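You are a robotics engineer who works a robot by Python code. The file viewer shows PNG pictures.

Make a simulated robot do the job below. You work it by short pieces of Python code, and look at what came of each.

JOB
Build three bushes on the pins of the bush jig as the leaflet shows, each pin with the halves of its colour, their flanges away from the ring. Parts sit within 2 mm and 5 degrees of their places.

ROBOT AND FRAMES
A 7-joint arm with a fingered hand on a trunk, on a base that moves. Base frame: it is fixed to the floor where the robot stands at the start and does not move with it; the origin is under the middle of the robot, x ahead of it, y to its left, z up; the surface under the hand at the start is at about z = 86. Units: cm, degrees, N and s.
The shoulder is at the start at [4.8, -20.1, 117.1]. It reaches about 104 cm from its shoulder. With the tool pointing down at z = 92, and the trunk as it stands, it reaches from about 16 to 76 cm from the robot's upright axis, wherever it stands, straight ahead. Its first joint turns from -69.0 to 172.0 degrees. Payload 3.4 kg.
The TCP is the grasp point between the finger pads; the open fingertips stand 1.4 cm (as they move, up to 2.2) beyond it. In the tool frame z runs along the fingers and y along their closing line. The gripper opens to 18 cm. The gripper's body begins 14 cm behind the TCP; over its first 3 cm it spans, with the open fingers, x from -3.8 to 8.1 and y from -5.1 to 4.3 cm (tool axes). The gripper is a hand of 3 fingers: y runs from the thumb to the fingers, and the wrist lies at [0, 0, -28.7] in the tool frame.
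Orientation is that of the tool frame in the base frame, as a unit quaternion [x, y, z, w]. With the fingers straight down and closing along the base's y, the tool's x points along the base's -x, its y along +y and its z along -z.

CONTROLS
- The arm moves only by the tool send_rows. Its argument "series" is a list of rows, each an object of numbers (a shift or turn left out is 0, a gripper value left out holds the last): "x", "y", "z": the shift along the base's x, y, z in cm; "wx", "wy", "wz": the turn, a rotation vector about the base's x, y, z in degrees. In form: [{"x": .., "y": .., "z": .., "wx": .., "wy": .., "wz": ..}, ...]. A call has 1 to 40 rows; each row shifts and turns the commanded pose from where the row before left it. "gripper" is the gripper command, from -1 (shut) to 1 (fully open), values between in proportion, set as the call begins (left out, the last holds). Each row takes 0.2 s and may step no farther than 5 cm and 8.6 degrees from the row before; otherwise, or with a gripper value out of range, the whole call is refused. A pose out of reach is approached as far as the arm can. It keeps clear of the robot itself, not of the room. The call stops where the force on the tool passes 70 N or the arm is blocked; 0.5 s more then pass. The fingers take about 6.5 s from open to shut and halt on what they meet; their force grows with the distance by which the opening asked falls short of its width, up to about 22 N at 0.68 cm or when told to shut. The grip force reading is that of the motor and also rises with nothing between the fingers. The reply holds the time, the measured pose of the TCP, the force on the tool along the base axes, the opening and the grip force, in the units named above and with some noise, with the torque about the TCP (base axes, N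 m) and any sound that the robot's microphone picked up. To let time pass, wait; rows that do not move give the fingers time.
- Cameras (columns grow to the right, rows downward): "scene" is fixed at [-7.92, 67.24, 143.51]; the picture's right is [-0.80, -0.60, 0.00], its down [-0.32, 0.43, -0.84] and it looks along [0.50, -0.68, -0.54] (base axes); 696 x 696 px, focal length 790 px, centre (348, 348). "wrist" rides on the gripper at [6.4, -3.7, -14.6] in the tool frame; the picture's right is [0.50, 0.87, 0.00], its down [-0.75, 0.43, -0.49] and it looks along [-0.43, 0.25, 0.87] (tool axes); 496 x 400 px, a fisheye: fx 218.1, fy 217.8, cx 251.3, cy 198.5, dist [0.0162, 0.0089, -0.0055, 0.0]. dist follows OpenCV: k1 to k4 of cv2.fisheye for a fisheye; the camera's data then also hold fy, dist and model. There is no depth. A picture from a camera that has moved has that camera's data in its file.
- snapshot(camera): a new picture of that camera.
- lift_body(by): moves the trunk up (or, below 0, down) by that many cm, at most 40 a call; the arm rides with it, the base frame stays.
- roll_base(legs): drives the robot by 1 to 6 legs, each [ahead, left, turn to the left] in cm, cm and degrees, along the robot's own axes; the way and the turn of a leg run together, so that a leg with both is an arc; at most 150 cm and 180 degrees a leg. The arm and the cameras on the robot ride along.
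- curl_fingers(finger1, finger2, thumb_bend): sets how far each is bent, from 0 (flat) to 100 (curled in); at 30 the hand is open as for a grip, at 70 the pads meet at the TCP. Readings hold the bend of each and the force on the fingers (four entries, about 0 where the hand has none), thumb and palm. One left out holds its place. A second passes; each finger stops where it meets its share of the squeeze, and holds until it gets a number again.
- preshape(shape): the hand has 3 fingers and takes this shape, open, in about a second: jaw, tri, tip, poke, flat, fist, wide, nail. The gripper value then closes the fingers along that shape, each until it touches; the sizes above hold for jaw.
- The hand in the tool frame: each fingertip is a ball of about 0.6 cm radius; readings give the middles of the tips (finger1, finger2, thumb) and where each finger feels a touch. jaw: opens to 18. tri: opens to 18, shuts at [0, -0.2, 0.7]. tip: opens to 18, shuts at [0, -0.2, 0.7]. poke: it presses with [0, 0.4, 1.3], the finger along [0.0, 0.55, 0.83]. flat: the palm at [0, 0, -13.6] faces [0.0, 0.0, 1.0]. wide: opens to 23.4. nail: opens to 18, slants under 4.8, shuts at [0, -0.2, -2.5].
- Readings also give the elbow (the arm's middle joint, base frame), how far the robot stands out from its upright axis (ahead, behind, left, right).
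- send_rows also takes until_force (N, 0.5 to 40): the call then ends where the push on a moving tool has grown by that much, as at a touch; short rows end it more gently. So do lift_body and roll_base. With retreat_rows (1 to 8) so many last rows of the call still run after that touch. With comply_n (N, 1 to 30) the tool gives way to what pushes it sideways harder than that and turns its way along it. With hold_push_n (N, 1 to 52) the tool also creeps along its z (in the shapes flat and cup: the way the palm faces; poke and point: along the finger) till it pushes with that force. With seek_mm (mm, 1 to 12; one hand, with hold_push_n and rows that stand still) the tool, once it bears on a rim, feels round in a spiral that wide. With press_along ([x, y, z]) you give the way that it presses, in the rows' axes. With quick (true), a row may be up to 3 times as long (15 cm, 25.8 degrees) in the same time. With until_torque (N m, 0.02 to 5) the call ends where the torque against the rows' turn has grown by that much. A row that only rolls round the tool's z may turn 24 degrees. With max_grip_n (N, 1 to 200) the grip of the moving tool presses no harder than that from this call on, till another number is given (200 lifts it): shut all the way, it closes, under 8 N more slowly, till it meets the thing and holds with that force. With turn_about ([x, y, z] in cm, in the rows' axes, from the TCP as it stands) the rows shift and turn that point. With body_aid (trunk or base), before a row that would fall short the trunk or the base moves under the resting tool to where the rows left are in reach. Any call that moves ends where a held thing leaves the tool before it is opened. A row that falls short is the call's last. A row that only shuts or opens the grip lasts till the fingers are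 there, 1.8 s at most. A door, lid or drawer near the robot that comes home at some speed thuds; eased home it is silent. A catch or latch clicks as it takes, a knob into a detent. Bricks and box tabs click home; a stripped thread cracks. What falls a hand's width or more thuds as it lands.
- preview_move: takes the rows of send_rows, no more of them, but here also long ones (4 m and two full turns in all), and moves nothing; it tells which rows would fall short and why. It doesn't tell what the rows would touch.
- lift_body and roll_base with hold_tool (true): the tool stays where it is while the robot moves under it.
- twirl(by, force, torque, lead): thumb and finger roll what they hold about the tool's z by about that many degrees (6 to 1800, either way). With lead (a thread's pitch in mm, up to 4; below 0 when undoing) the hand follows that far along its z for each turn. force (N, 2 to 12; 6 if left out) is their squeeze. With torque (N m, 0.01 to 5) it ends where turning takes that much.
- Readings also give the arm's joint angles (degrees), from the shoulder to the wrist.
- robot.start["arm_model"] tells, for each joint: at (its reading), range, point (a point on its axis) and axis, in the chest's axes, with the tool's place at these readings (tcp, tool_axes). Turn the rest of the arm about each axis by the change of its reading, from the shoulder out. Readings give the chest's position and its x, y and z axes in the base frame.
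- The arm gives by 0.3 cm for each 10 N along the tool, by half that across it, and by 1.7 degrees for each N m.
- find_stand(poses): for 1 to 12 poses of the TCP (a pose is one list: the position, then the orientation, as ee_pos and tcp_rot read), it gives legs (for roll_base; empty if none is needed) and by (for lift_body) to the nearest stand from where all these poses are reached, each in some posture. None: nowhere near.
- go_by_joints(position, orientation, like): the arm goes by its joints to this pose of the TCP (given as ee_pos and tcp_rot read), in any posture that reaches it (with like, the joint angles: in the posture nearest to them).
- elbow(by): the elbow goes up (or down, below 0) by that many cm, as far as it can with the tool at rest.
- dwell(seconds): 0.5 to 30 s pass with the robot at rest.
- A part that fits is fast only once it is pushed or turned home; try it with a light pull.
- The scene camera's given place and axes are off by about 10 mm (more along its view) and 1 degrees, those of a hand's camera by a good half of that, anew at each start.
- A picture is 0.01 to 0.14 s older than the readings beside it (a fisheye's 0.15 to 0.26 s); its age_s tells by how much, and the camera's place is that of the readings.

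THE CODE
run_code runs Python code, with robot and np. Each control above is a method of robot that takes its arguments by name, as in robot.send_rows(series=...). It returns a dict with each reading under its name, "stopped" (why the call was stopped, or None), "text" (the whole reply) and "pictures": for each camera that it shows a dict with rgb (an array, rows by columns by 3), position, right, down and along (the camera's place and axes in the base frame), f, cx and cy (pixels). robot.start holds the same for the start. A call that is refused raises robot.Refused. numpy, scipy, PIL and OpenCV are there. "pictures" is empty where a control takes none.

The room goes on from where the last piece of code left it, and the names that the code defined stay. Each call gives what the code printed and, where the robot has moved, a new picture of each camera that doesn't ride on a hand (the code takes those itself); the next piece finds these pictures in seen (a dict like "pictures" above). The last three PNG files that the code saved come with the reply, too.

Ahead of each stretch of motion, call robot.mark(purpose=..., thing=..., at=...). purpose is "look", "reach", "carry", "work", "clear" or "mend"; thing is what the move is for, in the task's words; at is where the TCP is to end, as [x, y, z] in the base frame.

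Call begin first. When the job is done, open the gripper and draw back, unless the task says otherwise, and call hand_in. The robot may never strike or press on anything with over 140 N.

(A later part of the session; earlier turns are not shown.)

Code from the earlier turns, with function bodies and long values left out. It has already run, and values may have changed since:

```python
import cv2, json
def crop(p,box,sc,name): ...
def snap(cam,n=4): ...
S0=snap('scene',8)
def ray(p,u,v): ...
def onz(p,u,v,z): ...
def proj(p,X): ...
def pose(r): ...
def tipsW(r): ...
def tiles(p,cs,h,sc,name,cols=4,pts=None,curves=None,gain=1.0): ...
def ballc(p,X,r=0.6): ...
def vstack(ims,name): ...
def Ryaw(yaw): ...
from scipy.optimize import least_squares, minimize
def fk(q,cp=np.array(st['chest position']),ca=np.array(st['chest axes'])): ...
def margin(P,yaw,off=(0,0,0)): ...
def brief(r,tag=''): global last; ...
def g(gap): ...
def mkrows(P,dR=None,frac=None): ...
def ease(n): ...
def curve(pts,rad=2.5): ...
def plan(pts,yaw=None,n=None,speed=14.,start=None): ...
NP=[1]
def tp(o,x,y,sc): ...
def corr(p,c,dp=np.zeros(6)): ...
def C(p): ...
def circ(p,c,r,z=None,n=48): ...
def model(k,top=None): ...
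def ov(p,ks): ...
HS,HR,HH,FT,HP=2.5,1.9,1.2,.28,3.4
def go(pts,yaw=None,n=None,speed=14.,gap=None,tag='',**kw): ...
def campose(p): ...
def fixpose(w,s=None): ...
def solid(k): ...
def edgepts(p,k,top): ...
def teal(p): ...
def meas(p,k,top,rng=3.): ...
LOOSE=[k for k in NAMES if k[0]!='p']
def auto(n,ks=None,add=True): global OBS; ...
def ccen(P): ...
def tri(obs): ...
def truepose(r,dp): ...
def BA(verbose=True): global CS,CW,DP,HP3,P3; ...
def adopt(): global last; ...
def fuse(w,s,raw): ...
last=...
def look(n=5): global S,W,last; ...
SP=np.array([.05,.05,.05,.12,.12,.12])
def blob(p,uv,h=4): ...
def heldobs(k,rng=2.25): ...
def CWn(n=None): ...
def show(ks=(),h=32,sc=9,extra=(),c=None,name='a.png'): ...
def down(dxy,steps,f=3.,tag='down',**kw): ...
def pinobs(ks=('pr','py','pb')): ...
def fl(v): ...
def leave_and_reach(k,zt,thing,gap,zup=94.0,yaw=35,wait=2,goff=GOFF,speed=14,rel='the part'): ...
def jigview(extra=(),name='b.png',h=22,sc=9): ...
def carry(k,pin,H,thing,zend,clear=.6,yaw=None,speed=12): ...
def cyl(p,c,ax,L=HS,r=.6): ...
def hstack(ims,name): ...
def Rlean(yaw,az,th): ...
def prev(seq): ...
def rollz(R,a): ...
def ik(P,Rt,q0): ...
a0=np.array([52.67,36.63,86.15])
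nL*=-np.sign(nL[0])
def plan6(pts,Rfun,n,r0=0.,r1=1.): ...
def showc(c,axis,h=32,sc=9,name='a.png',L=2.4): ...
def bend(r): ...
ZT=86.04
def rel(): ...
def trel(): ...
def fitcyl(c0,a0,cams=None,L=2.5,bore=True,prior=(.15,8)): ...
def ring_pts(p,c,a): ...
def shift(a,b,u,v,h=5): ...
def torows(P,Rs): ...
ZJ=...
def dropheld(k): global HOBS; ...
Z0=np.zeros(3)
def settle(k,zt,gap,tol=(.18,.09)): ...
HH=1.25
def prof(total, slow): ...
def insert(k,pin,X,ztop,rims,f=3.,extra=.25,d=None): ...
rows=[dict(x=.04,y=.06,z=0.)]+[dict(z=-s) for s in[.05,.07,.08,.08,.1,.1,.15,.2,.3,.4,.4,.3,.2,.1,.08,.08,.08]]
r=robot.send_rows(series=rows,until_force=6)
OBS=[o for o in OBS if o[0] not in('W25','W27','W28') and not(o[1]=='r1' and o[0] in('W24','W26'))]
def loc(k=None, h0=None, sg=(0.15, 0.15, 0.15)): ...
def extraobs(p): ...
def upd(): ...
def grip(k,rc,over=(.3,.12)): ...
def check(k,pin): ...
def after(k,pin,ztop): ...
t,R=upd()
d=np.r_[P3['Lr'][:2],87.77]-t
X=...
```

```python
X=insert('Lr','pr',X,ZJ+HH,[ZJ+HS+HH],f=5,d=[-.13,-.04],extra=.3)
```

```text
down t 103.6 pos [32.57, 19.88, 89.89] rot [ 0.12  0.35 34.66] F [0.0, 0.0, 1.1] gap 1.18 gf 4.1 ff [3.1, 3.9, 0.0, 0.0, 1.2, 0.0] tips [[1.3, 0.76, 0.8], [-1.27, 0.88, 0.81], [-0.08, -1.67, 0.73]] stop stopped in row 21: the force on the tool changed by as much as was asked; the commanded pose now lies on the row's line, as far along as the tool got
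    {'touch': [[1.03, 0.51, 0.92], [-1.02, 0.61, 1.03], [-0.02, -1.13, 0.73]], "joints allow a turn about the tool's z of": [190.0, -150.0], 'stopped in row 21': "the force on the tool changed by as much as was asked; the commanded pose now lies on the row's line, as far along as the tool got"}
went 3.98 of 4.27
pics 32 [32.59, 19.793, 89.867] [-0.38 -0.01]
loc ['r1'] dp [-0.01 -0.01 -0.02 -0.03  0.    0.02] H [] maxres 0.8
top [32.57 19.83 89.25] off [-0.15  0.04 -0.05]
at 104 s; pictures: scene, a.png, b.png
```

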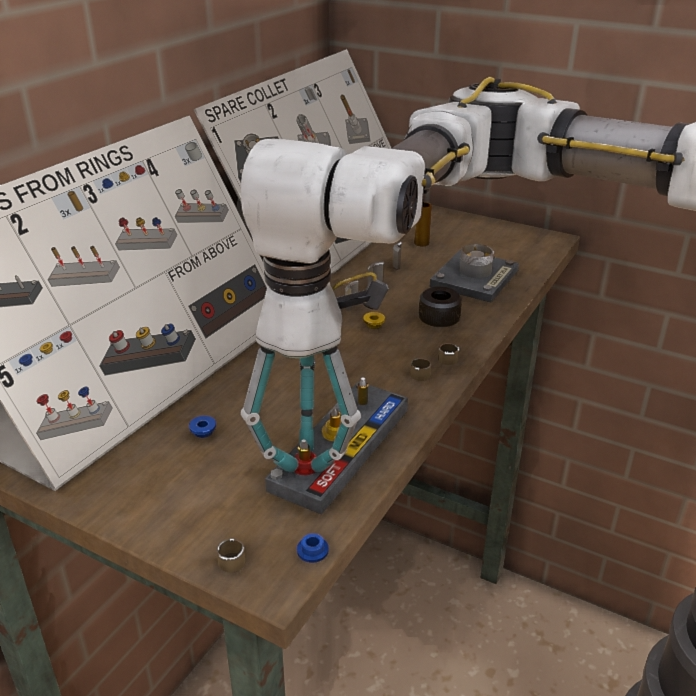

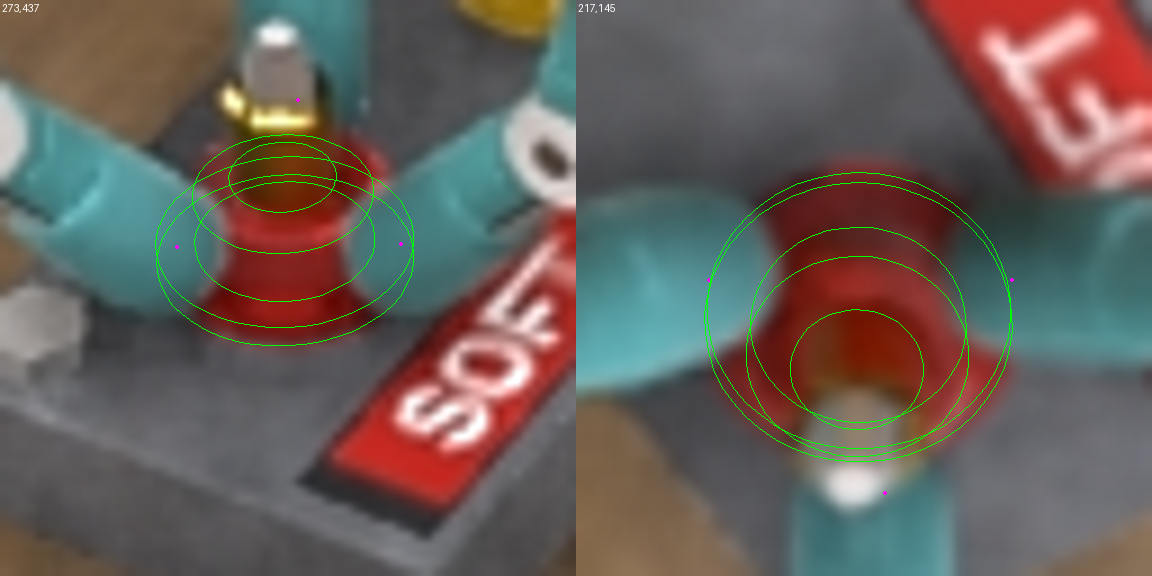

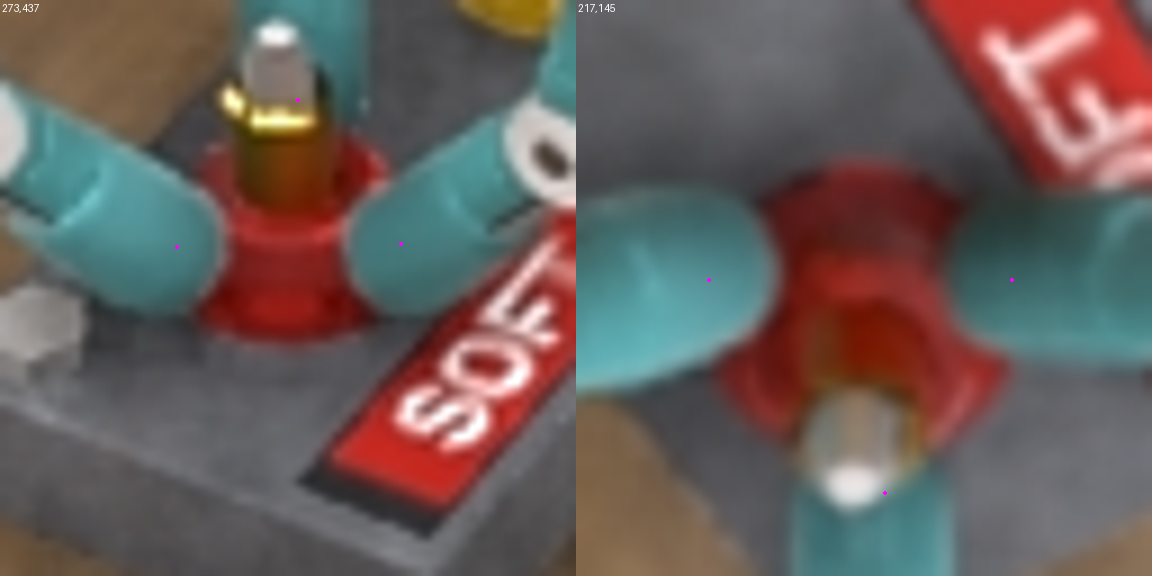

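```python
p=C(S0);JC=np.array([onz(p,*uv,ZJ) for uv in[(321.5,499.5),(266.5,478.5),(359.5,382.5),(407.5,397.5)]]);print(JC.round(1))
def handpts(t,yaw,r):
    R=Ryaw(yaw).as_matrix();out=[]
    for a in(30,150,270):
        e=np.array([np.cos(np.radians(a)),np.sin(np.radians(a)),0]);ch=[e*r+[0,0,.7],e*(r+2.65)+[0,0,-2.3],e*(r+4.0)+[0,0,-6.9]]
        for A_,B_ in zip(ch,ch[1:]): out+=[A_+(B_-A_)*s for s in np.linspace(0,1,12)]
    return np.array(t)+np.array(out)@R.T
def clear(k,z,yaw,r):
    H=handpts(np.r_[P3[k][:2],z],yaw,r);res={}
    d=np.array([max(0,-cv2.pointPolygonTest(JC[:,:2].astype(np.float32),(float(a),float(b)),True)) for a,b,_ in H]);res['jig']=np.hypot(d,np.maximum(H[:,2]-ZJ,0)).min()-.85
    for q in LOOSE:
        if q!=k: res[q]=np.hypot(np.maximum(np.linalg.norm(H[:,:2]-P3[q][:2],axis=1)-1.5,0),np.maximum(H[:,2]-P3[q][2]-.2,0)).min()-.85
    for q,(c,rad,top) in OTH.items(): res[q]=np.hypot(np.maximum(np.linalg.norm(H[:,:2]-c[:2],axis=1)-rad,0),np.maximum(H[:,2]-top,0)).min()-.85
    res['leaflet']=((H-a0)@nL).min()-.85
    q=min(res,key=res.get);return q,round(float(res[q]),1)
OTH={'nut':(onz(p,440,313,ZT),2.7,89.5),'j1':(onz(p,352,304,ZT),1.3,90),'j2':(onz(p,376,284,ZT),1.3,90),'j3':(onz(p,397,264,ZT),1.3,90)};print({k:v[0].round(1) for k,v in OTH.items()})
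for k,z,rr in(('Lb',87.7,2.4),('r1',88,2.7),('r2',88,2.7),('r3',88,2.7),('Ub',87.8,2.9),('Ur',87.8,2.9),('Uy',87.8,2.9)): print(k,[(y,*clear(k,z,y,rr)) for y in(10,35,50,65)])
```

```text
[[28.1 22.7 88. ]
 [34.5 23.7 88. ]
 [36.9  4.1 88. ]
 [30.6  3.2 88.1]]
{'nut': array([ 39.5, -19.2,  86. ]), 'j1': array([ 51.2, -13.7,  86. ]), 'j2': array([ 51.9, -20.9,  86. ]), 'j3': array([ 53.1, -28.5,  86. ])}
Lb [(10, 'jig', 0.9), (35, 'jig', 0.4), (50, 'jig', 0.9), (65, 'jig', 1.6)]
r1 [(10, 'jig', 3.8), (35, 'Lb', 3.3), (50, 'Lb', 2.4), (65, 'Lb', 1.8)]
r2 [(10, 'r3', 0.0), (35, 'r3', 1.5), (50, 'r3', 2.2), (65, 'r3', 1.4)]
r3 [(10, 'r2', 1.1), (35, 'r2', -0.2), (50, 'r2', -0.4), (65, 'r2', -0.2)]
Ub [(10, 'leaflet', 3.0), (35, 'leaflet', 4.2), (50, 'leaflet', 3.4), (65, 'leaflet', 2.7)]
Ur [(10, 'Uy', 2.8), (35, 'Uy', 4.4), (50, 'leaflet', 5.3), (65, 'Uy', 4.5)]
Uy [(10, 'j1', 3.2), (35, 'j1', 1.0), (50, 'j1', -0.3), (65, 'j1', -0.8)]
at 104 s; pictures: none, as the robot has not moved
```

```python
def fetch(k,zg,gap,rc,thing,rel,yaw=35,tolz=.12,speed=12,aim=0.):
    leave_and_reach(k,zg+aim,thing,gap,goff=Z0,rel=rel,zup=93.2,speed=speed,yaw=yaw)
    t,R=upd();d=np.r_[P3[k][:2],zg]-t;print(t.round(2),d.round(2));show([k])
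    if np.hypot(*d[:2])>.45 or abs(d[2])>.35: return False
    settle(k,zg,gap-.4,(.25,tolz));return grip(k,rc)
if fetch('Lb',87.78,3.6,1.52,'blue half, flange down','red lower half',yaw=52):
    X=carry('Lb','pb',HH,'blue lower half, onto the blue pin',89.3,speed=12,yaw=35,clear=.3)
```

```text
open t 104.7 pos [32.52, 19.87, 89.89] rot [ 0.    0.35 34.66] F [-1.3, 1.2, 0.7] gap 3.59 gf 0.0 ff [0.1, 0.0, 0.0, 0.0, 0.0, 0.1] tips [[2.13, 1.27, 0.79], [-2.11, 1.27, 0.7], [-0.01, -2.51, 0.77]] stop None
    {'mean force': [-0.02, 0.17, 0.81], "joints allow a turn about the tool's z of": [190.0, -150.0]}
reach t 107.3 pos [26.02, 26.99, 87.73] rot [-0.12 -0.12 52.21] F [0.7, 0.0, -0.5] gap 3.64 gf 0.0 ff [0.0, 0.1, 0.0, 0.0, 0.0, 0.0] tips [[2.13, 1.27, 0.79], [-2.05, 1.26, 0.75], [-0.01, -2.51, 0.77]] stop None
    {"joints allow a turn about the tool's z of": [200.0, -140.0]}
aim [25.83 27.05 87.78]
pics 33 [26.047, 26.981, 87.736] [ 0.12 -0.07]
loc ['r1', 'Lb', 'Ub'] dp [-0.06 -0.01  0.02 -0.    0.01 -0.24] H [] maxres 0.8
[25.98 26.97 87.76] [-0.15  0.08  0.02]
settle [-0.15  0.08  0.02]
grip t 108.7 pos [25.99, 27.03, 87.96] rot [-0.12 -0.12 52.21] F [0.0, -0.8, 3.3] gap 1.18 gf 5.8 ff [4.4, 4.7, 0.0, 0.1, 3.2, 0.1] tips [[1.33, 0.71, 0.8], [-1.44, 0.73, 0.79], [0.07, -1.61, 0.81]] stop None
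    {'mean force': [0.06, 0.31, 1.32], 'touch': [[1.08, 0.65, 1.06], [-1.06, 0.6, 1.12], [0.0, -1.23, 0.85]]}
pics 34 [25.995, 26.958, 87.898] [ 0.17 -0.08]
centre [-0.06 -0.04] 1.58 True
loc ['r1', 'Ub'] dp [-0.03 -0.   -0.07  0.02  0.1   0.01] H [] maxres 0.6
held S [-0.84 -0.04] 1.9 0.63; held W [-0.33  0.18] 1.8 0.68; loc ['r1', 'Ub'] dp [-0.    0.01 -0.07  0.02  0.12 -0.01] H [-0.1  -0.05  0.53] maxres 0.7
hand [25.99 26.97 87.82]
carry t 112.1 pos [34.08, 7.06, 93.38] rot [-0.12 -0.23 34.8 ] F [-0.7, -0.5, -1.3] gap 1.19 gf 5.0 ff [3.4, 3.2, 0.1, 0.0, 3.2, 0.1] tips [[1.19, 0.76, 0.84], [-1.23, 0.83, 0.85], [0.07, -1.61, 0.81]] stop None
    {'touch': [[1.0, 0.51, 0.96], [-1.05, 0.66, 0.98], [-0.12, -1.26, 0.8]], "joints allow a turn about the tool's z of": [200.0, -140.0]}
pics 35 [34.084, 7.043, 93.439] [ 0.21 -0.09]
held S [ 0.55 -0.06] 1.7 0.59; held W [-0.27  0.23] 1.4 0.66; loc ['r2', 'Ur', 'Uy', 'Ub'] dp [-0.04 -0.02 -0.03  0.01  0.01 -0.01] H [-0.1  -0.07  0.5 ] maxres 2.9
top [34.16  7.02 92.91] pin [34.35  7.11 91.42] d [ 0.18  0.08 -1.48]
at 112 s; pictures: scene, g.png, a.png, b.png
```

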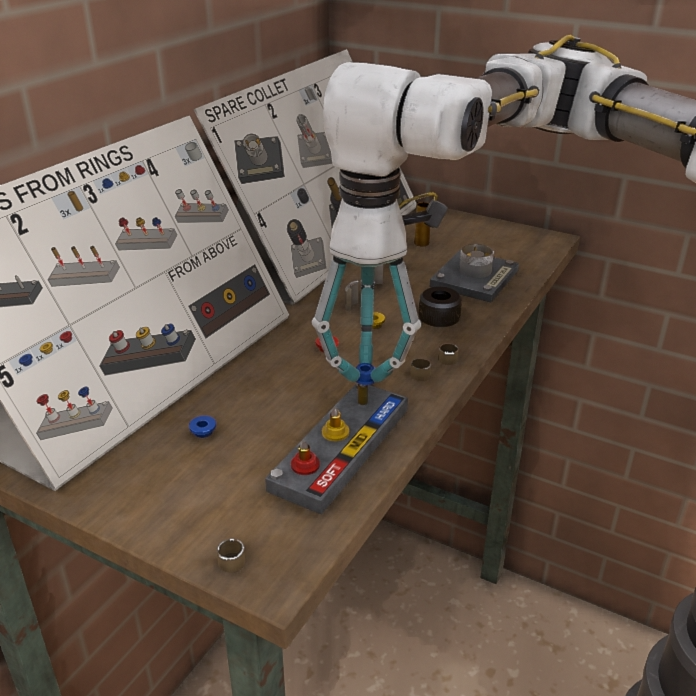

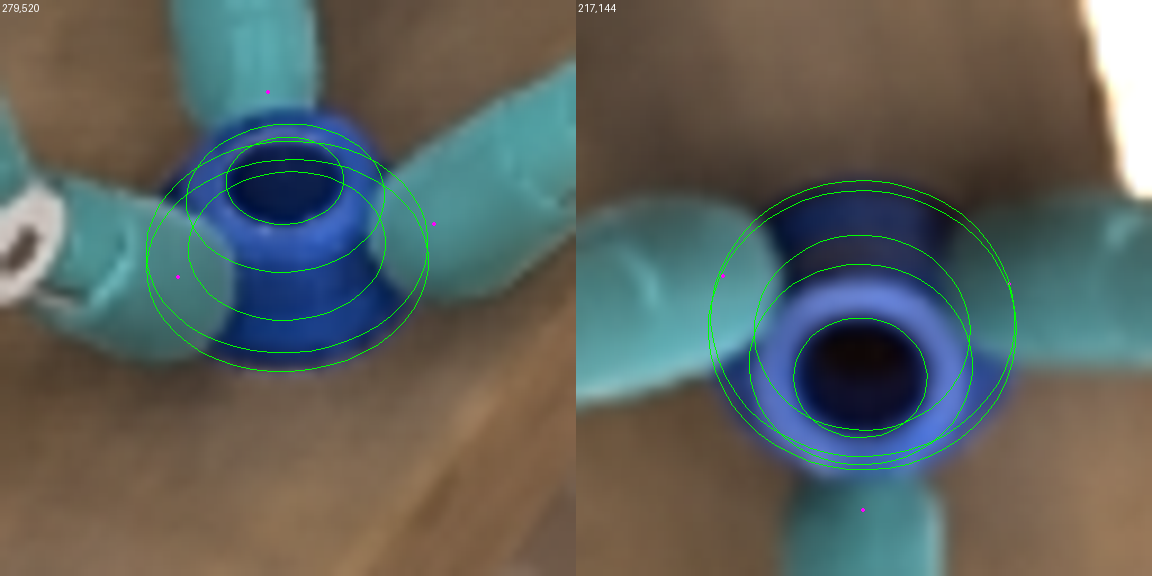

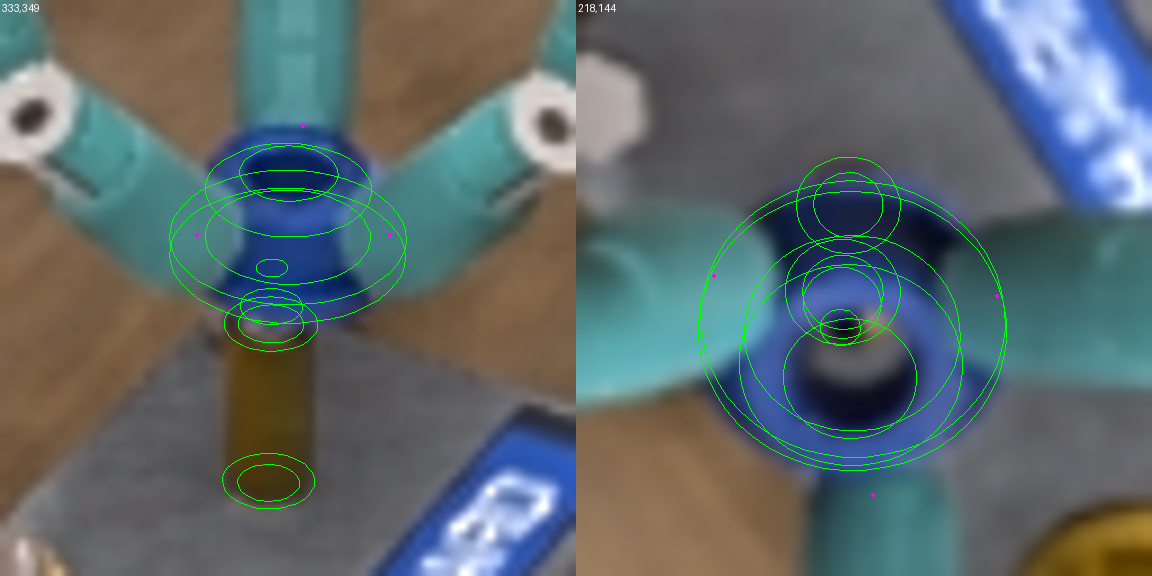

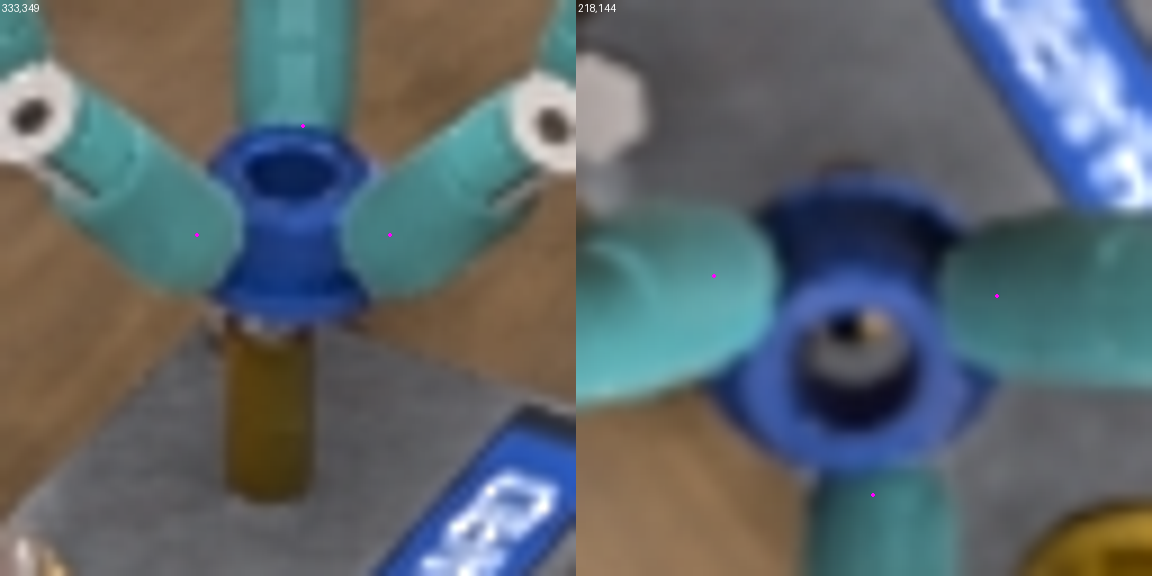

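```python
X=insert('Lb','pb',X,ZJ+HH,[ZJ+HS+HH],f=5,d=[.16,.14],extra=.3)
```

```text
down t 116.8 pos [34.28, 7.18, 89.87] rot [-0.12 -0.12 34.8 ] F [0.6, 0.1, 1.0] gap 1.2 gf 4.9 ff [3.6, 3.2, 0.0, 0.0, 2.8, 0.0] tips [[1.25, 0.81, 0.83], [-1.21, 1.01, 0.86], [0.04, -1.6, 0.72]] stop stopped in row 20: the force on the tool changed by as much as was asked; the commanded pose now lies on the row's line, as far along as the tool got
    {'touch': [[0.97, 0.66, 0.99], [-0.93, 0.8, 1.01], [-0.11, -1.12, 0.71]], "joints allow a turn about the tool's z of": [190.0, -140.0], 'stopped in row 20': "the force on the tool changed by as much as was asked; the commanded pose now lies on the row's line, as far along as the tool got"}
went 3.54 of 3.91
pics 36 [34.3, 7.112, 89.878] [ 0.21 -0.11]
loc ['r2', 'Ur', 'Uy', 'Ub'] dp [-0.    0.14 -0.06  0.06  0.08  0.06] H [] maxres 1.2
top [34.42  7.25 89.31] off [0.07 0.15 0.01]
at 117 s; pictures: scene, a.png, b.png
```

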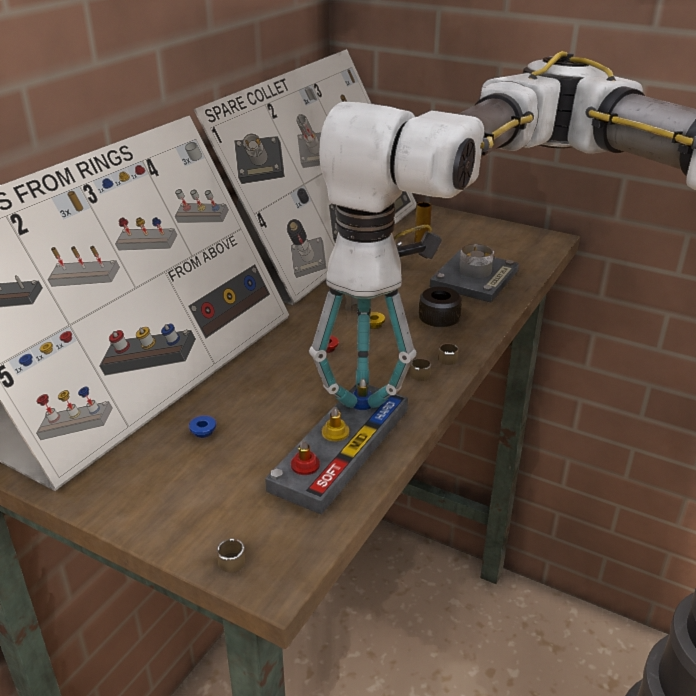

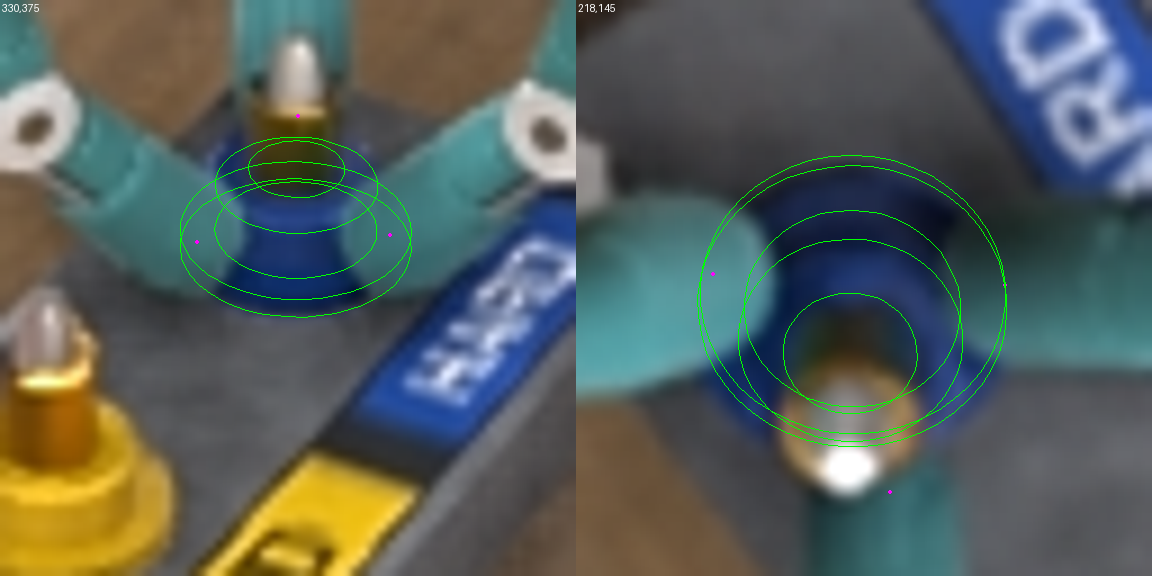

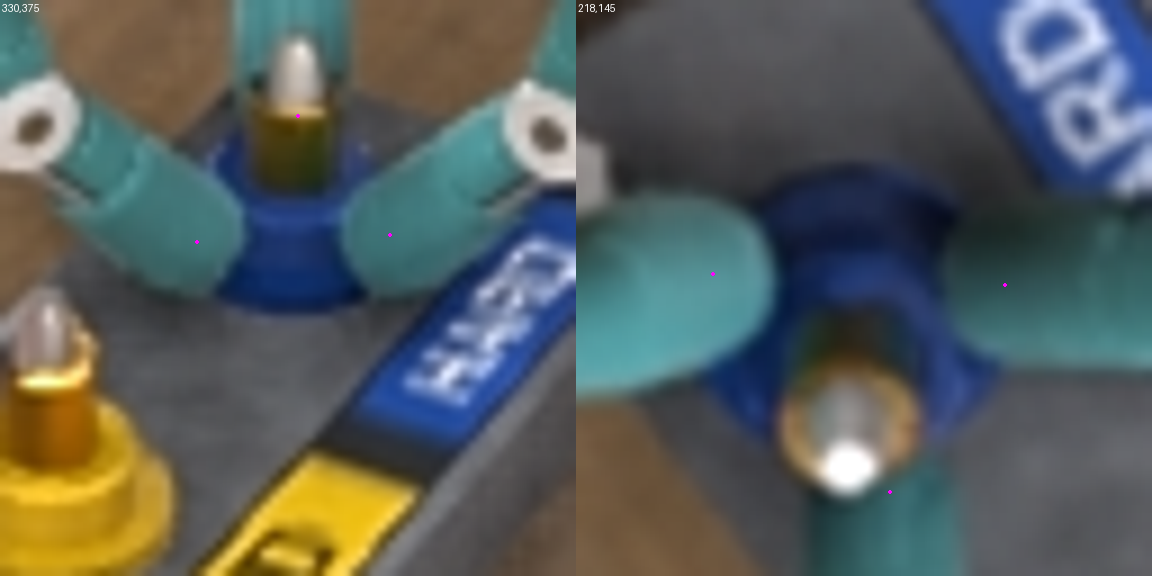

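```python
HR=1.8
if fetch('r2',87.85,3.9,1.73,'first steel ring','blue lower half',yaw=40,tolz=.25,speed=11):
    X=carry('r2','pb',HR,'first steel ring, onto the blue pin',90.15,speed=11,yaw=35,clear=.3)
```

```text
open t 117.9 pos [34.27, 7.18, 89.84] rot [-0.12 -0.12 34.8 ] F [-0.6, -0.1, 0.8] gap 3.86 gf 0.1 ff [0.1, 0.1, 0.1, 0.0, 0.0, 0.0] tips [[2.29, 1.45, 0.83], [-2.15, 1.29, 0.74], [-0.05, -2.56, 0.66]] stop None
    {'mean force': [-0.04, -0.08, 0.5], "joints allow a turn about the tool's z of": [190.0, -140.0]}
reach t 120.6 pos [33.38, -3.96, 87.88] rot [ 0.12 -0.23 39.77] F [-0.1, 0.1, 0.5] gap 3.9 gf 0.1 ff [0.0, 0.0, 0.0, 0.1, 0.0, 0.1] tips [[2.18, 1.27, 0.68], [-2.31, 1.26, 0.66], [-0.05, -2.56, 0.66]] stop None
    {"joints allow a turn about the tool's z of": [210.0, -130.0]}
aim [33.48 -4.2  87.85]
pics 37 [33.395, -3.991, 87.83] [0.14 0.1 ]
loc ['r2', 'r3', 'Uy', 'Ub'] dp [ 0.    0.    0.01  0.06 -0.    0.06] H [] maxres 0.7
[33.4  -3.99 87.84] [ 0.08 -0.21  0.01]
settle [ 0.08 -0.21  0.01]
grip t 121.9 pos [33.39, -3.97, 87.88] rot [ 0.12 -0.23 39.77] F [-0.2, -0.2, -0.1] gap 1.5 gf 4.1 ff [3.0, 2.5, 0.0, 0.1, 2.6, 0.0] tips [[1.48, 0.85, 0.81], [-1.36, 0.79, 0.85], [0.0, -1.8, 0.83]] stop None
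    {'mean force': [-0.19, -0.03, 0.15], 'touch': [[1.12, 0.58, 0.9], [-1.0, 0.64, 0.79], [0.08, -1.39, 0.85]]}
pics 38 [33.402, -4.001, 87.835] [0.14 0.1 ]
centre [ 0.08 -0.11] 1.7 True
loc ['r3', 'Uy', 'Ub'] dp [-0.03 -0.01 -0.04  0.02  0.06  0.03] H [] maxres 0.7
held S [-0.57 -0.16] 2.6 0.49; held W [-0.57  0.79] 2.7 0.74; loc ['r3', 'Uy', 'Ub'] dp [-0.03 -0.01 -0.04  0.02  0.06  0.03] H [ 0.   -0.11 -0.01] maxres 0.8
hand [33.37 -4.01 87.8 ]
carry t 124.6 pos [34.3, 7.0, 93.6] rot [ 0.23 -0.12 35.17] F [-0.7, 1.1, -0.3] gap 1.48 gf 4.2 ff [3.5, 3.1, 0.1, 0.0, 3.4, 0.1] tips [[1.48, 0.85, 0.81], [-1.36, 0.79, 0.85], [0.02, -1.72, 0.64]] stop None
    {'touch': [[1.11, 0.68, 0.77], [-1.02, 0.67, 0.8], [0.04, -1.35, 0.69]], "joints allow a turn about the tool's z of": [200.0, -140.0]}
pics 39 [34.338, 6.988, 93.607] [0.06 0.19]
held S [-0.04  0.62] 3.4 0.64; held W [ 0.97 -0.06] 2.2 0.75; loc ['Ur', 'Uy', 'Ub'] dp [ 0.05 -0.01  0.01 -0.2  -0.01  0.05] H [ 0.02 -0.04  0.03] maxres 1.2
top [34.39  6.93 93.58] pin [34.35  7.11 91.42] d [-0.04  0.17 -2.16]
at 125 s; pictures: scene, g.png, a.png, b.png
```

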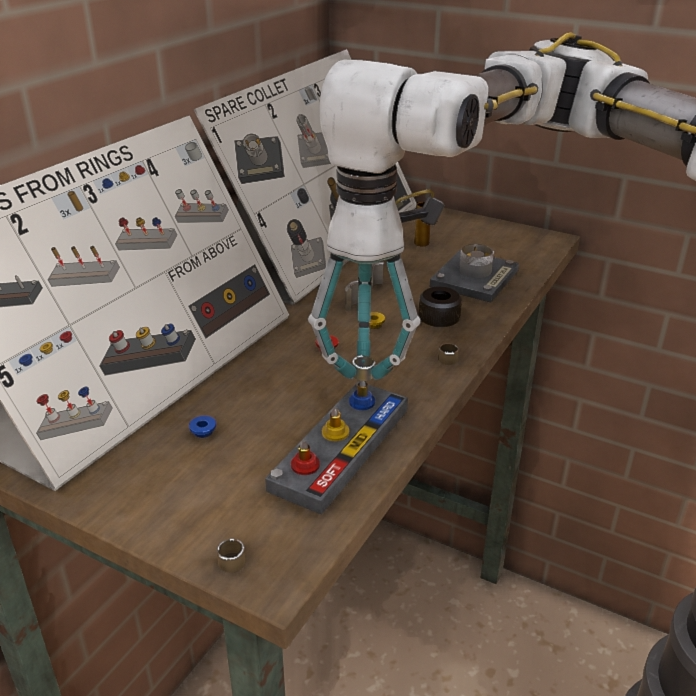

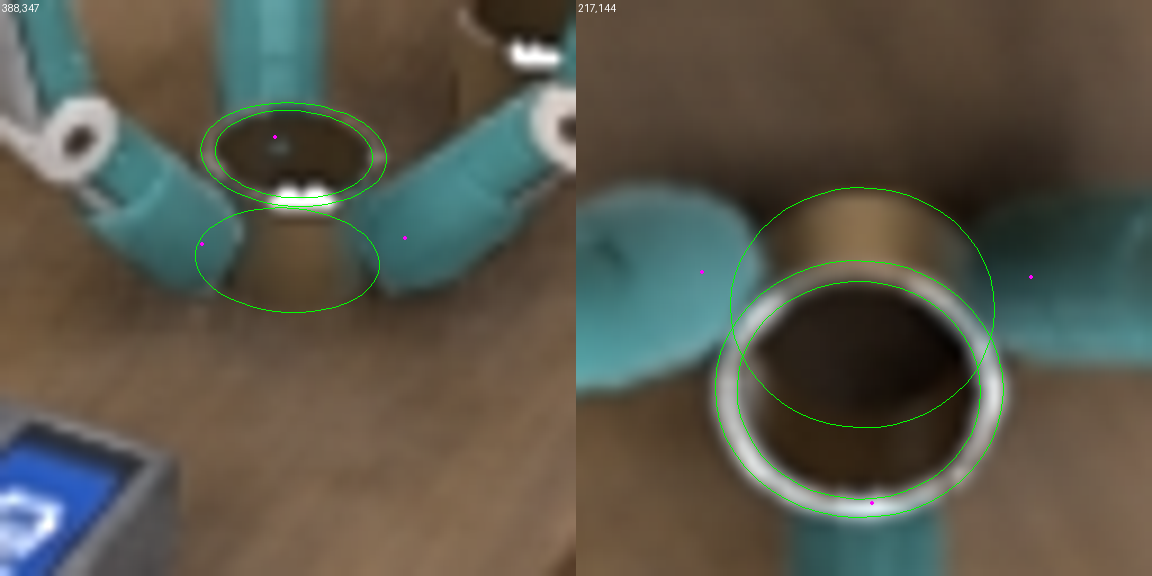

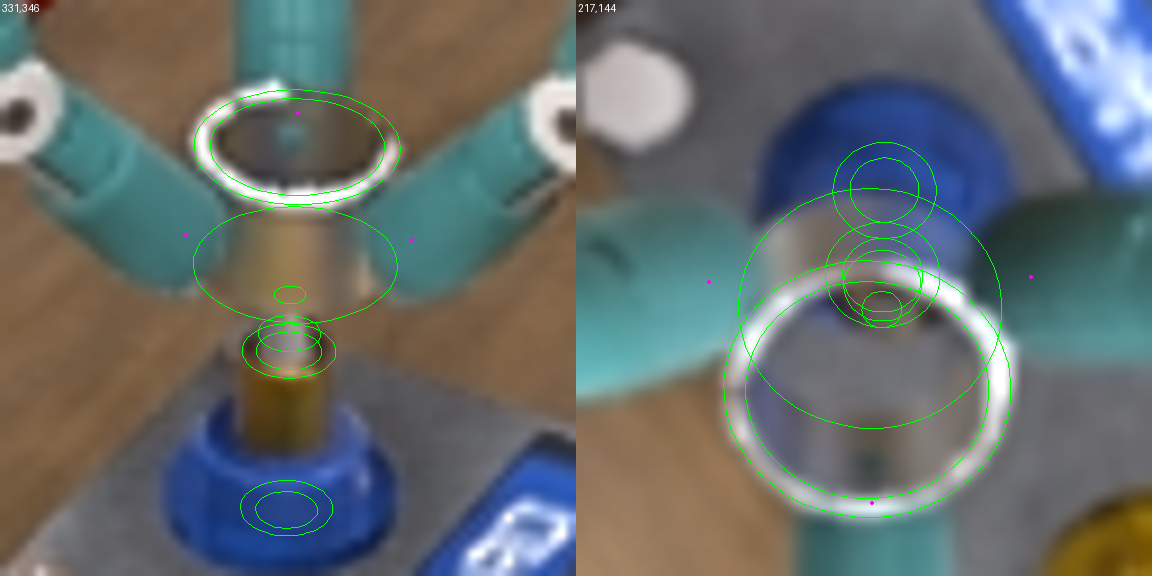

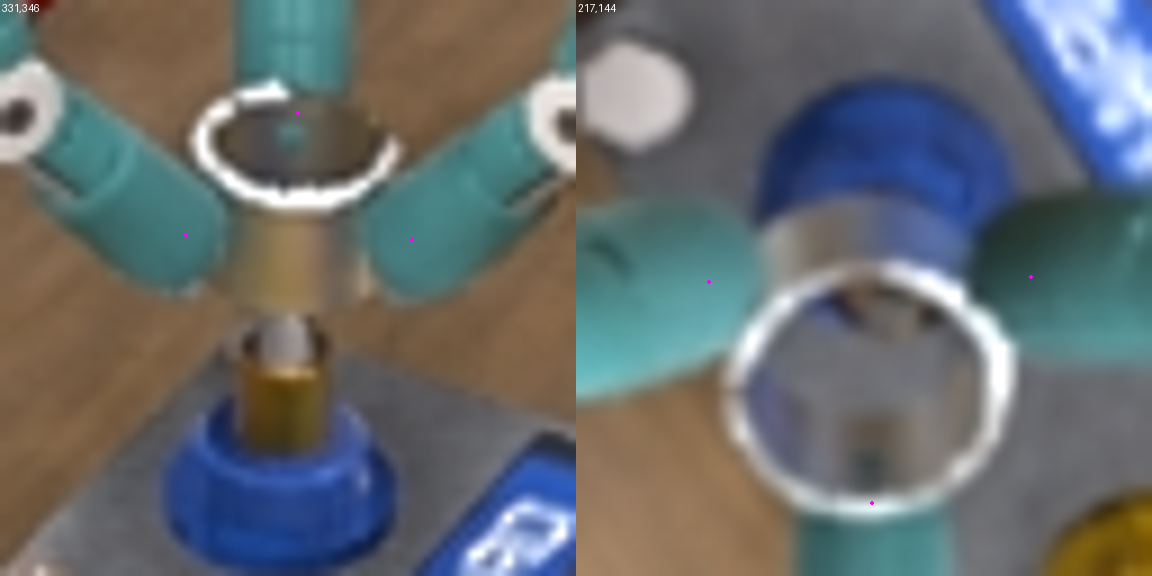

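```python
ZR=ZJ+.3+HR
X=insert('r2','pb',X,ZR,[ZJ+HH+HR-.05],f=4,d=[-.02,.23],extra=.3)
```

```text
down t 129.4 pos [34.37, 7.35, 90.1] rot [ 0.23 -0.12 35.17] F [-0.1, 1.3, 1.2] gap 1.49 gf 5.7 ff [3.9, 3.4, 0.1, 0.0, 3.2, 0.0] tips [[1.47, 0.94, 0.83], [-1.36, 0.79, 0.85], [0.02, -1.72, 0.64]] stop stopped in row 20: the force on the tool changed by as much as was asked; the commanded pose now lies on the row's line, as far along as the tool got
    {'touch': [[1.31, 0.56, 0.71], [-1.02, 0.54, 0.79], [0.15, -1.28, 0.67]], "joints allow a turn about the tool's z of": [190.0, -140.0], 'stopped in row 20': "the force on the tool changed by as much as was asked; the commanded pose now lies on the row's line, as far along as the tool got"}
went 3.52 of 3.73
pics 40 [34.385, 7.286, 90.107] [0.03 0.21]
loc ['Ur', 'Uy', 'Ub'] dp [-0.03  0.02  0.01  0.01 -0.   -0.06] H [] maxres 1.0
top [34.36  7.26 90.08] off [ 0.01  0.15 -0.07]
at 129 s; pictures: scene, a.png, b.png
```

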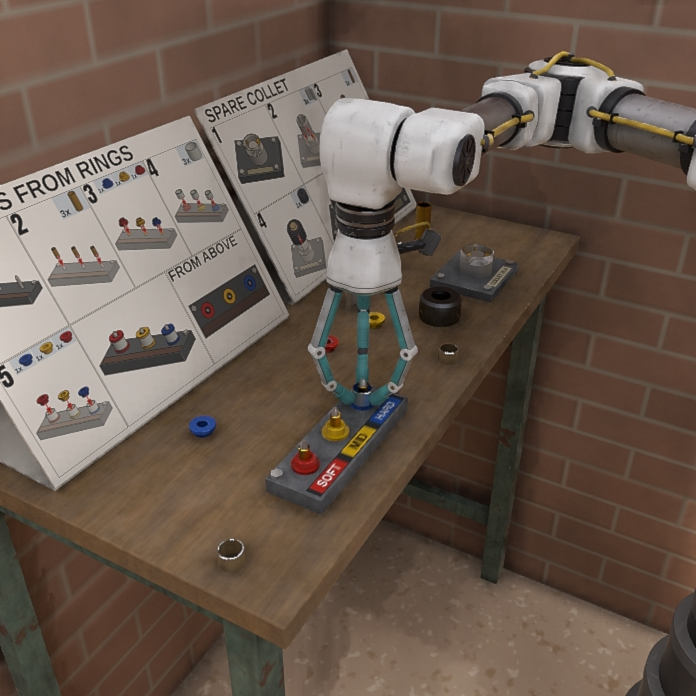

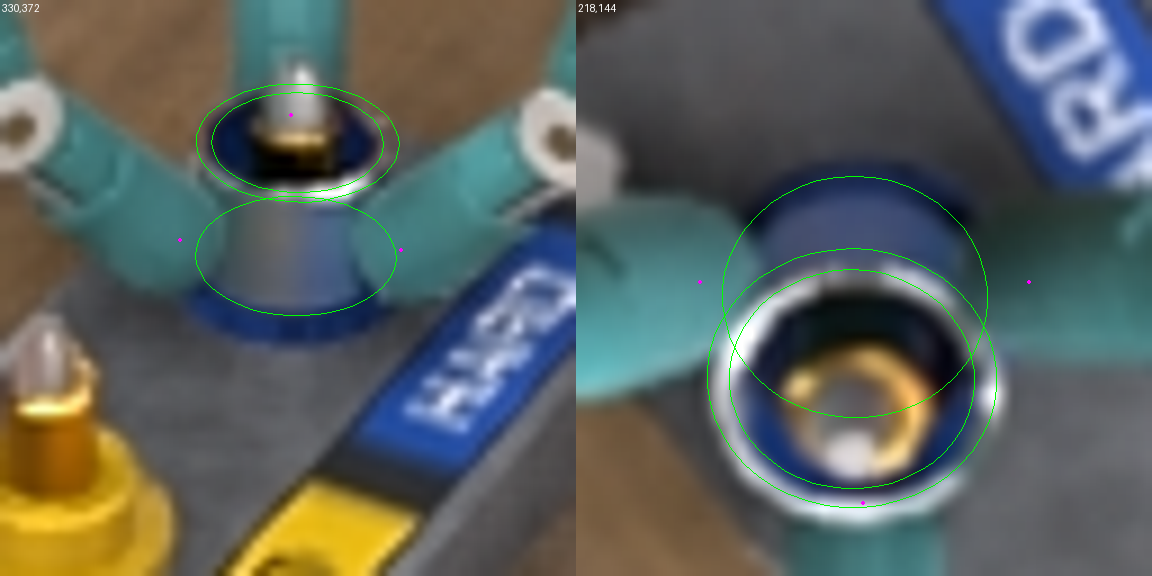

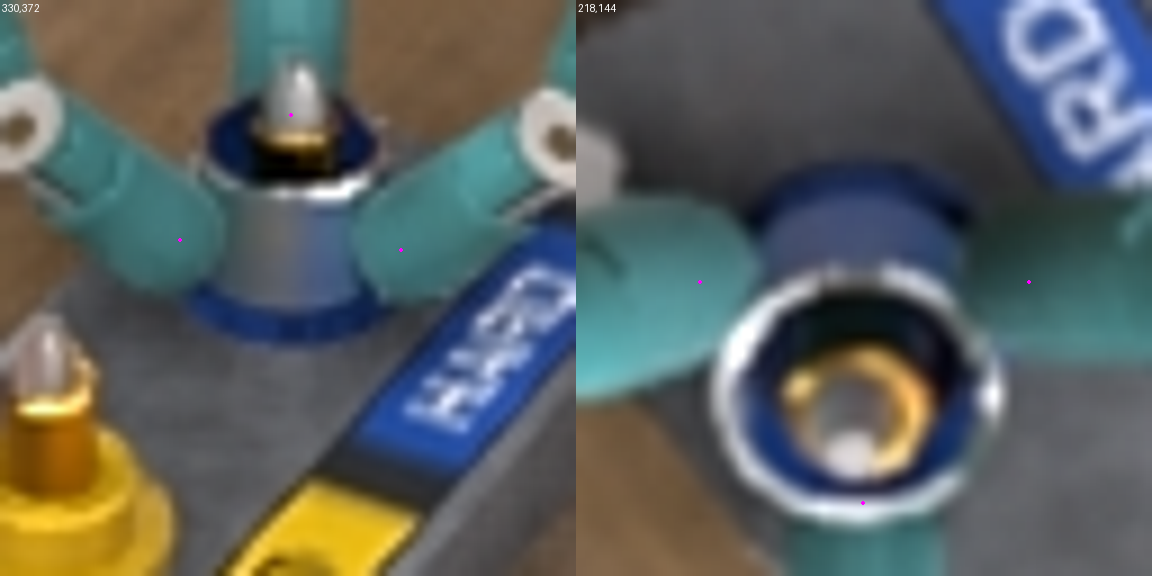

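```python
x,y,_=P3['r3'];pv=prev([([34.3,7.2,94],Ryaw(35)),([x,y,93.7],Ryaw(35)),([x,y,87.85],Ryaw(35))]);print(pv)
if pv.startswith('every') and fetch('r3',87.85,3.9,1.73,'second steel ring','first steel ring',yaw=35,tolz=.25,speed=12):
    X=carry('r3','py',HR,'second steel ring, onto the yellow pin',90.1,speed=12,yaw=35,clear=.3)
```

```text
every row is in reach
fingertips at the last pose, as now bent (base frame): [[30.8, -9.5, 87.0], [33.2, -8.0, 87.0], [33.5, -10.9, 87.1]]
open t 130.1 pos [34.39, 7.32, 90.05] rot [ 0.23 -0.12 35.17] F [0.4, 0.0, -1.2] gap 2.71 gf 0.1 ff [0.0, 0.1, 0.1, 0.0, 0.1, 0.0] tips [[1.67, 0.91, 0.83], [-1.6, 1.1, 0.85], [-0.03, -2.11, 0.66]] stop None
    {'mean force': [-0.1, 0.12, 1.21], "joints allow a turn about the tool's z of": [190.0, -140.0]}
reach t 133.3 pos [32.44, -9.51, 87.87] rot [ 0.23 -0.12 35.17] F [-0.1, -0.3, 0.2] gap 3.77 gf 0.0 ff [0.0, 0.0, 0.0, 0.0, 0.1, 0.0] tips [[2.18, 1.28, 0.84], [-2.18, 1.25, 0.75], [-0.02, -2.57, 0.78]] stop None
    {"joints allow a turn about the tool's z of": [210.0, -130.0]}
aim [32.48 -9.41 87.85]
pics 41 [32.415, -9.456, 87.828] [0.04 0.21]
loc ['r3', 'Ur'] dp [ 0.02  0.02  0.03  0.03 -0.06  0.08] H [] maxres 0.7
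[32.43 -9.44 87.86] [ 0.05  0.03 -0.01]
settle [ 0.05  0.03 -0.01]
grip t 134.6 pos [32.44, -9.5, 87.88] rot [ 0.23 -0.12 35.17] F [0.1, 0.2, -0.1] gap 1.51 gf 4.5 ff [3.3, 3.5, 0.0, 0.1, 2.4, 0.0] tips [[1.34, 0.75, 0.64], [-1.5, 0.79, 0.83], [-0.08, -1.84, 0.71]] stop None
    {'mean force': [0.07, 0.11, 0.14], 'touch': [[0.98, 0.63, 0.71], [-1.12, 0.59, 0.76], [0.0, -1.24, 0.73]]}
pics 42 [32.412, -9.444, 87.835] [0.06 0.23]
centre [-0.09 -0.15] 1.69 True
loc ['Ur'] dp [-0.03  0.01 -0.02 -0.01  0.03  0.04] H [] maxres 0.3
held S [-0.22 -0.43] 3.1 0.54; held W [0.5  0.59] 2.6 0.76; loc ['Ur'] dp [-0.01  0.01 -0.   -0.03  0.06  0.06] H [-0.11 -0.1  -0.01] maxres 0.8
hand [32.4  -9.44 87.83]
carry t 138.0 pos [33.48, 13.49, 93.52] rot [ 0.   -0.35 34.55] F [-0.7, -0.2, 0.2] gap 1.46 gf 4.7 ff [3.5, 3.6, 0.1, 0.0, 2.8, 0.0] tips [[1.34, 0.75, 0.64], [-1.5, 0.87, 0.86], [-0.08, -1.84, 0.71]] stop None
    {'touch': [[1.03, 0.68, 0.78], [-1.05, 0.55, 0.83], [0.04, -1.33, 0.71]], "joints allow a turn about the tool's z of": [190.0, -150.0]}
pics 43 [33.473, 13.433, 93.561] [0.23 0.06]
held S [-0.06  0.41] 2.3 0.63; held W [0.64 0.45] 1.9 0.76; loc ['r1', 'Ur', 'Ub'] dp [-0.   -0.03 -0.02 -0.07 -0.   -0.01] H [-0.11 -0.04 -0.  ] maxres 0.5
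top [33.58 13.43 93.55] pin [33.53 13.45 91.42] d [-0.05  0.01 -2.13]
at 138 s; pictures: scene, g.png, a.png, b.png
```

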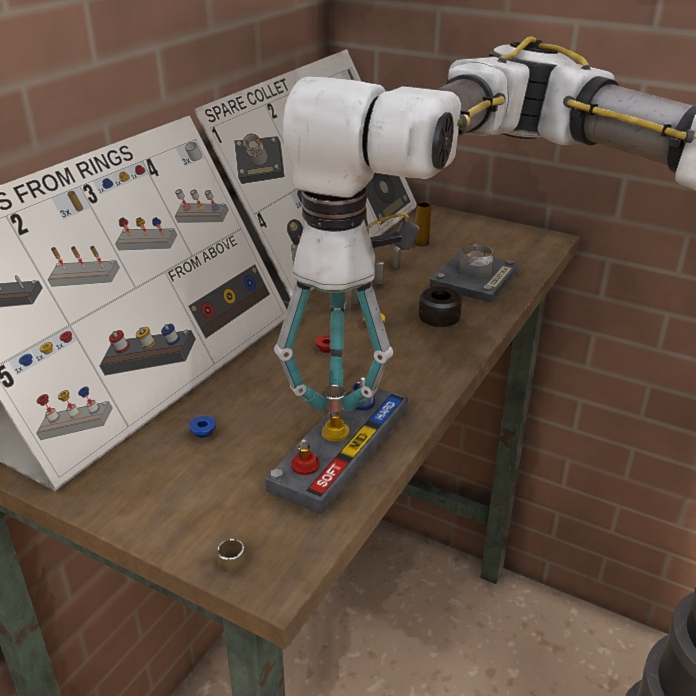

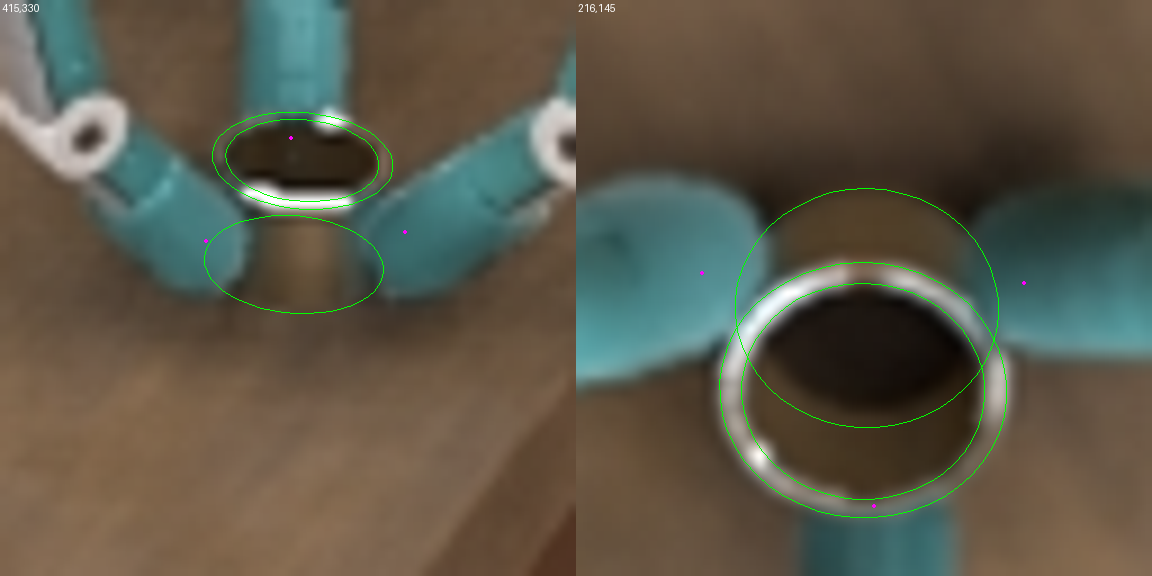

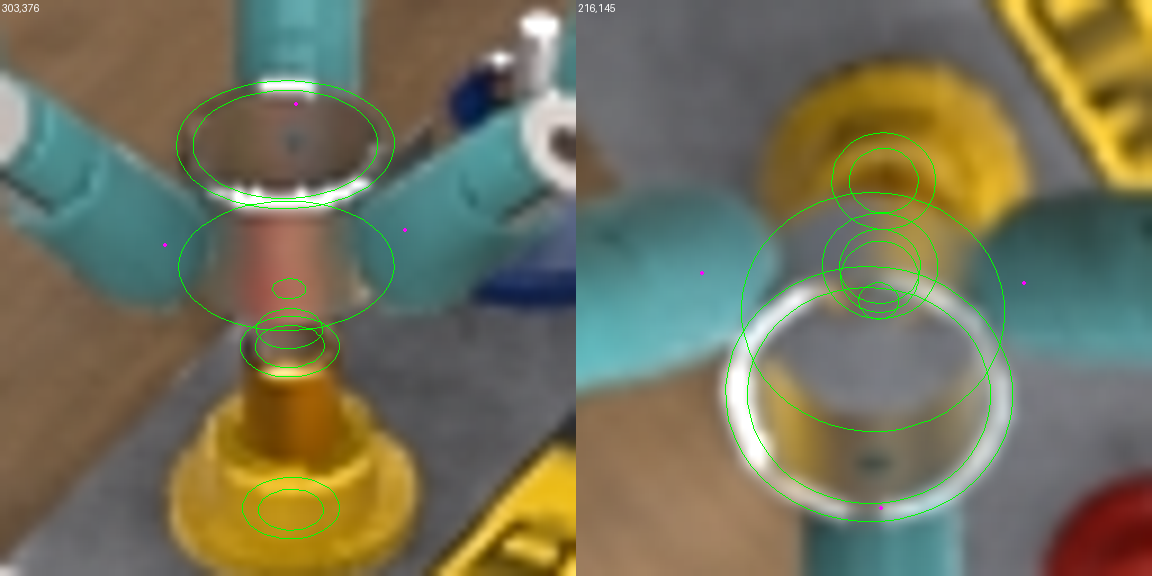

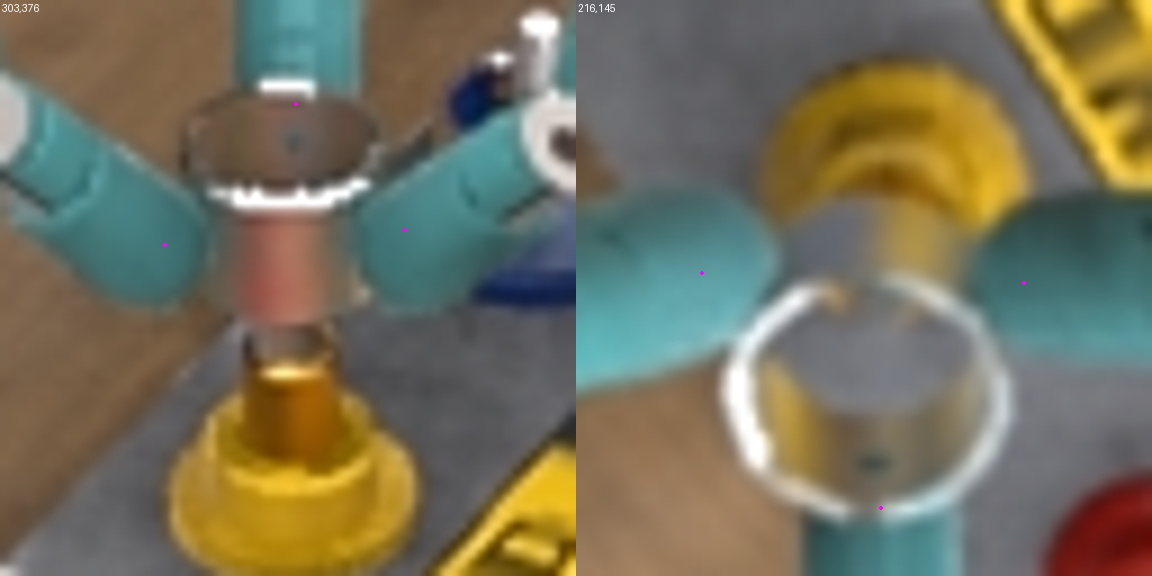

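```python
ZR=90.1
X=insert('r3','py',X,ZR,[ZJ+HH+HR-.1],f=4,d=[-.09,.05],extra=.3)
```

```text
down t 142.6 pos [33.34, 13.59, 90.12] rot [ 0.12 -0.35 34.55] F [0.1, -0.3, 1.7] gap 1.46 gf 4.8 ff [3.7, 3.8, 0.1, 0.0, 2.7, 0.1] tips [[1.38, 0.94, 0.69], [-1.5, 0.87, 0.86], [-0.01, -1.67, 0.74]] stop stopped in row 20: the force on the tool changed by as much as was asked; the commanded pose now lies on the row's line, as far along as the tool got
    {'touch': [[1.03, 0.68, 0.66], [-1.18, 0.61, 0.86], [-0.01, -1.28, 0.68]], "joints allow a turn about the tool's z of": [190.0, -150.0], 'stopped in row 20': "the force on the tool changed by as much as was asked; the commanded pose now lies on the row's line, as far along as the tool got"}
went 3.42 of 3.75
pics 44 [33.363, 13.549, 90.11] [0.2  0.05]
loc ['Ur', 'Ub'] dp [ 0.06  0.02 -0.04  0.01  0.04  0.04] H [] maxres 0.8
top [33.53 13.6  90.08] off [ 0.    0.16 -0.02]
at 143 s; pictures: scene, a.png, b.png
```

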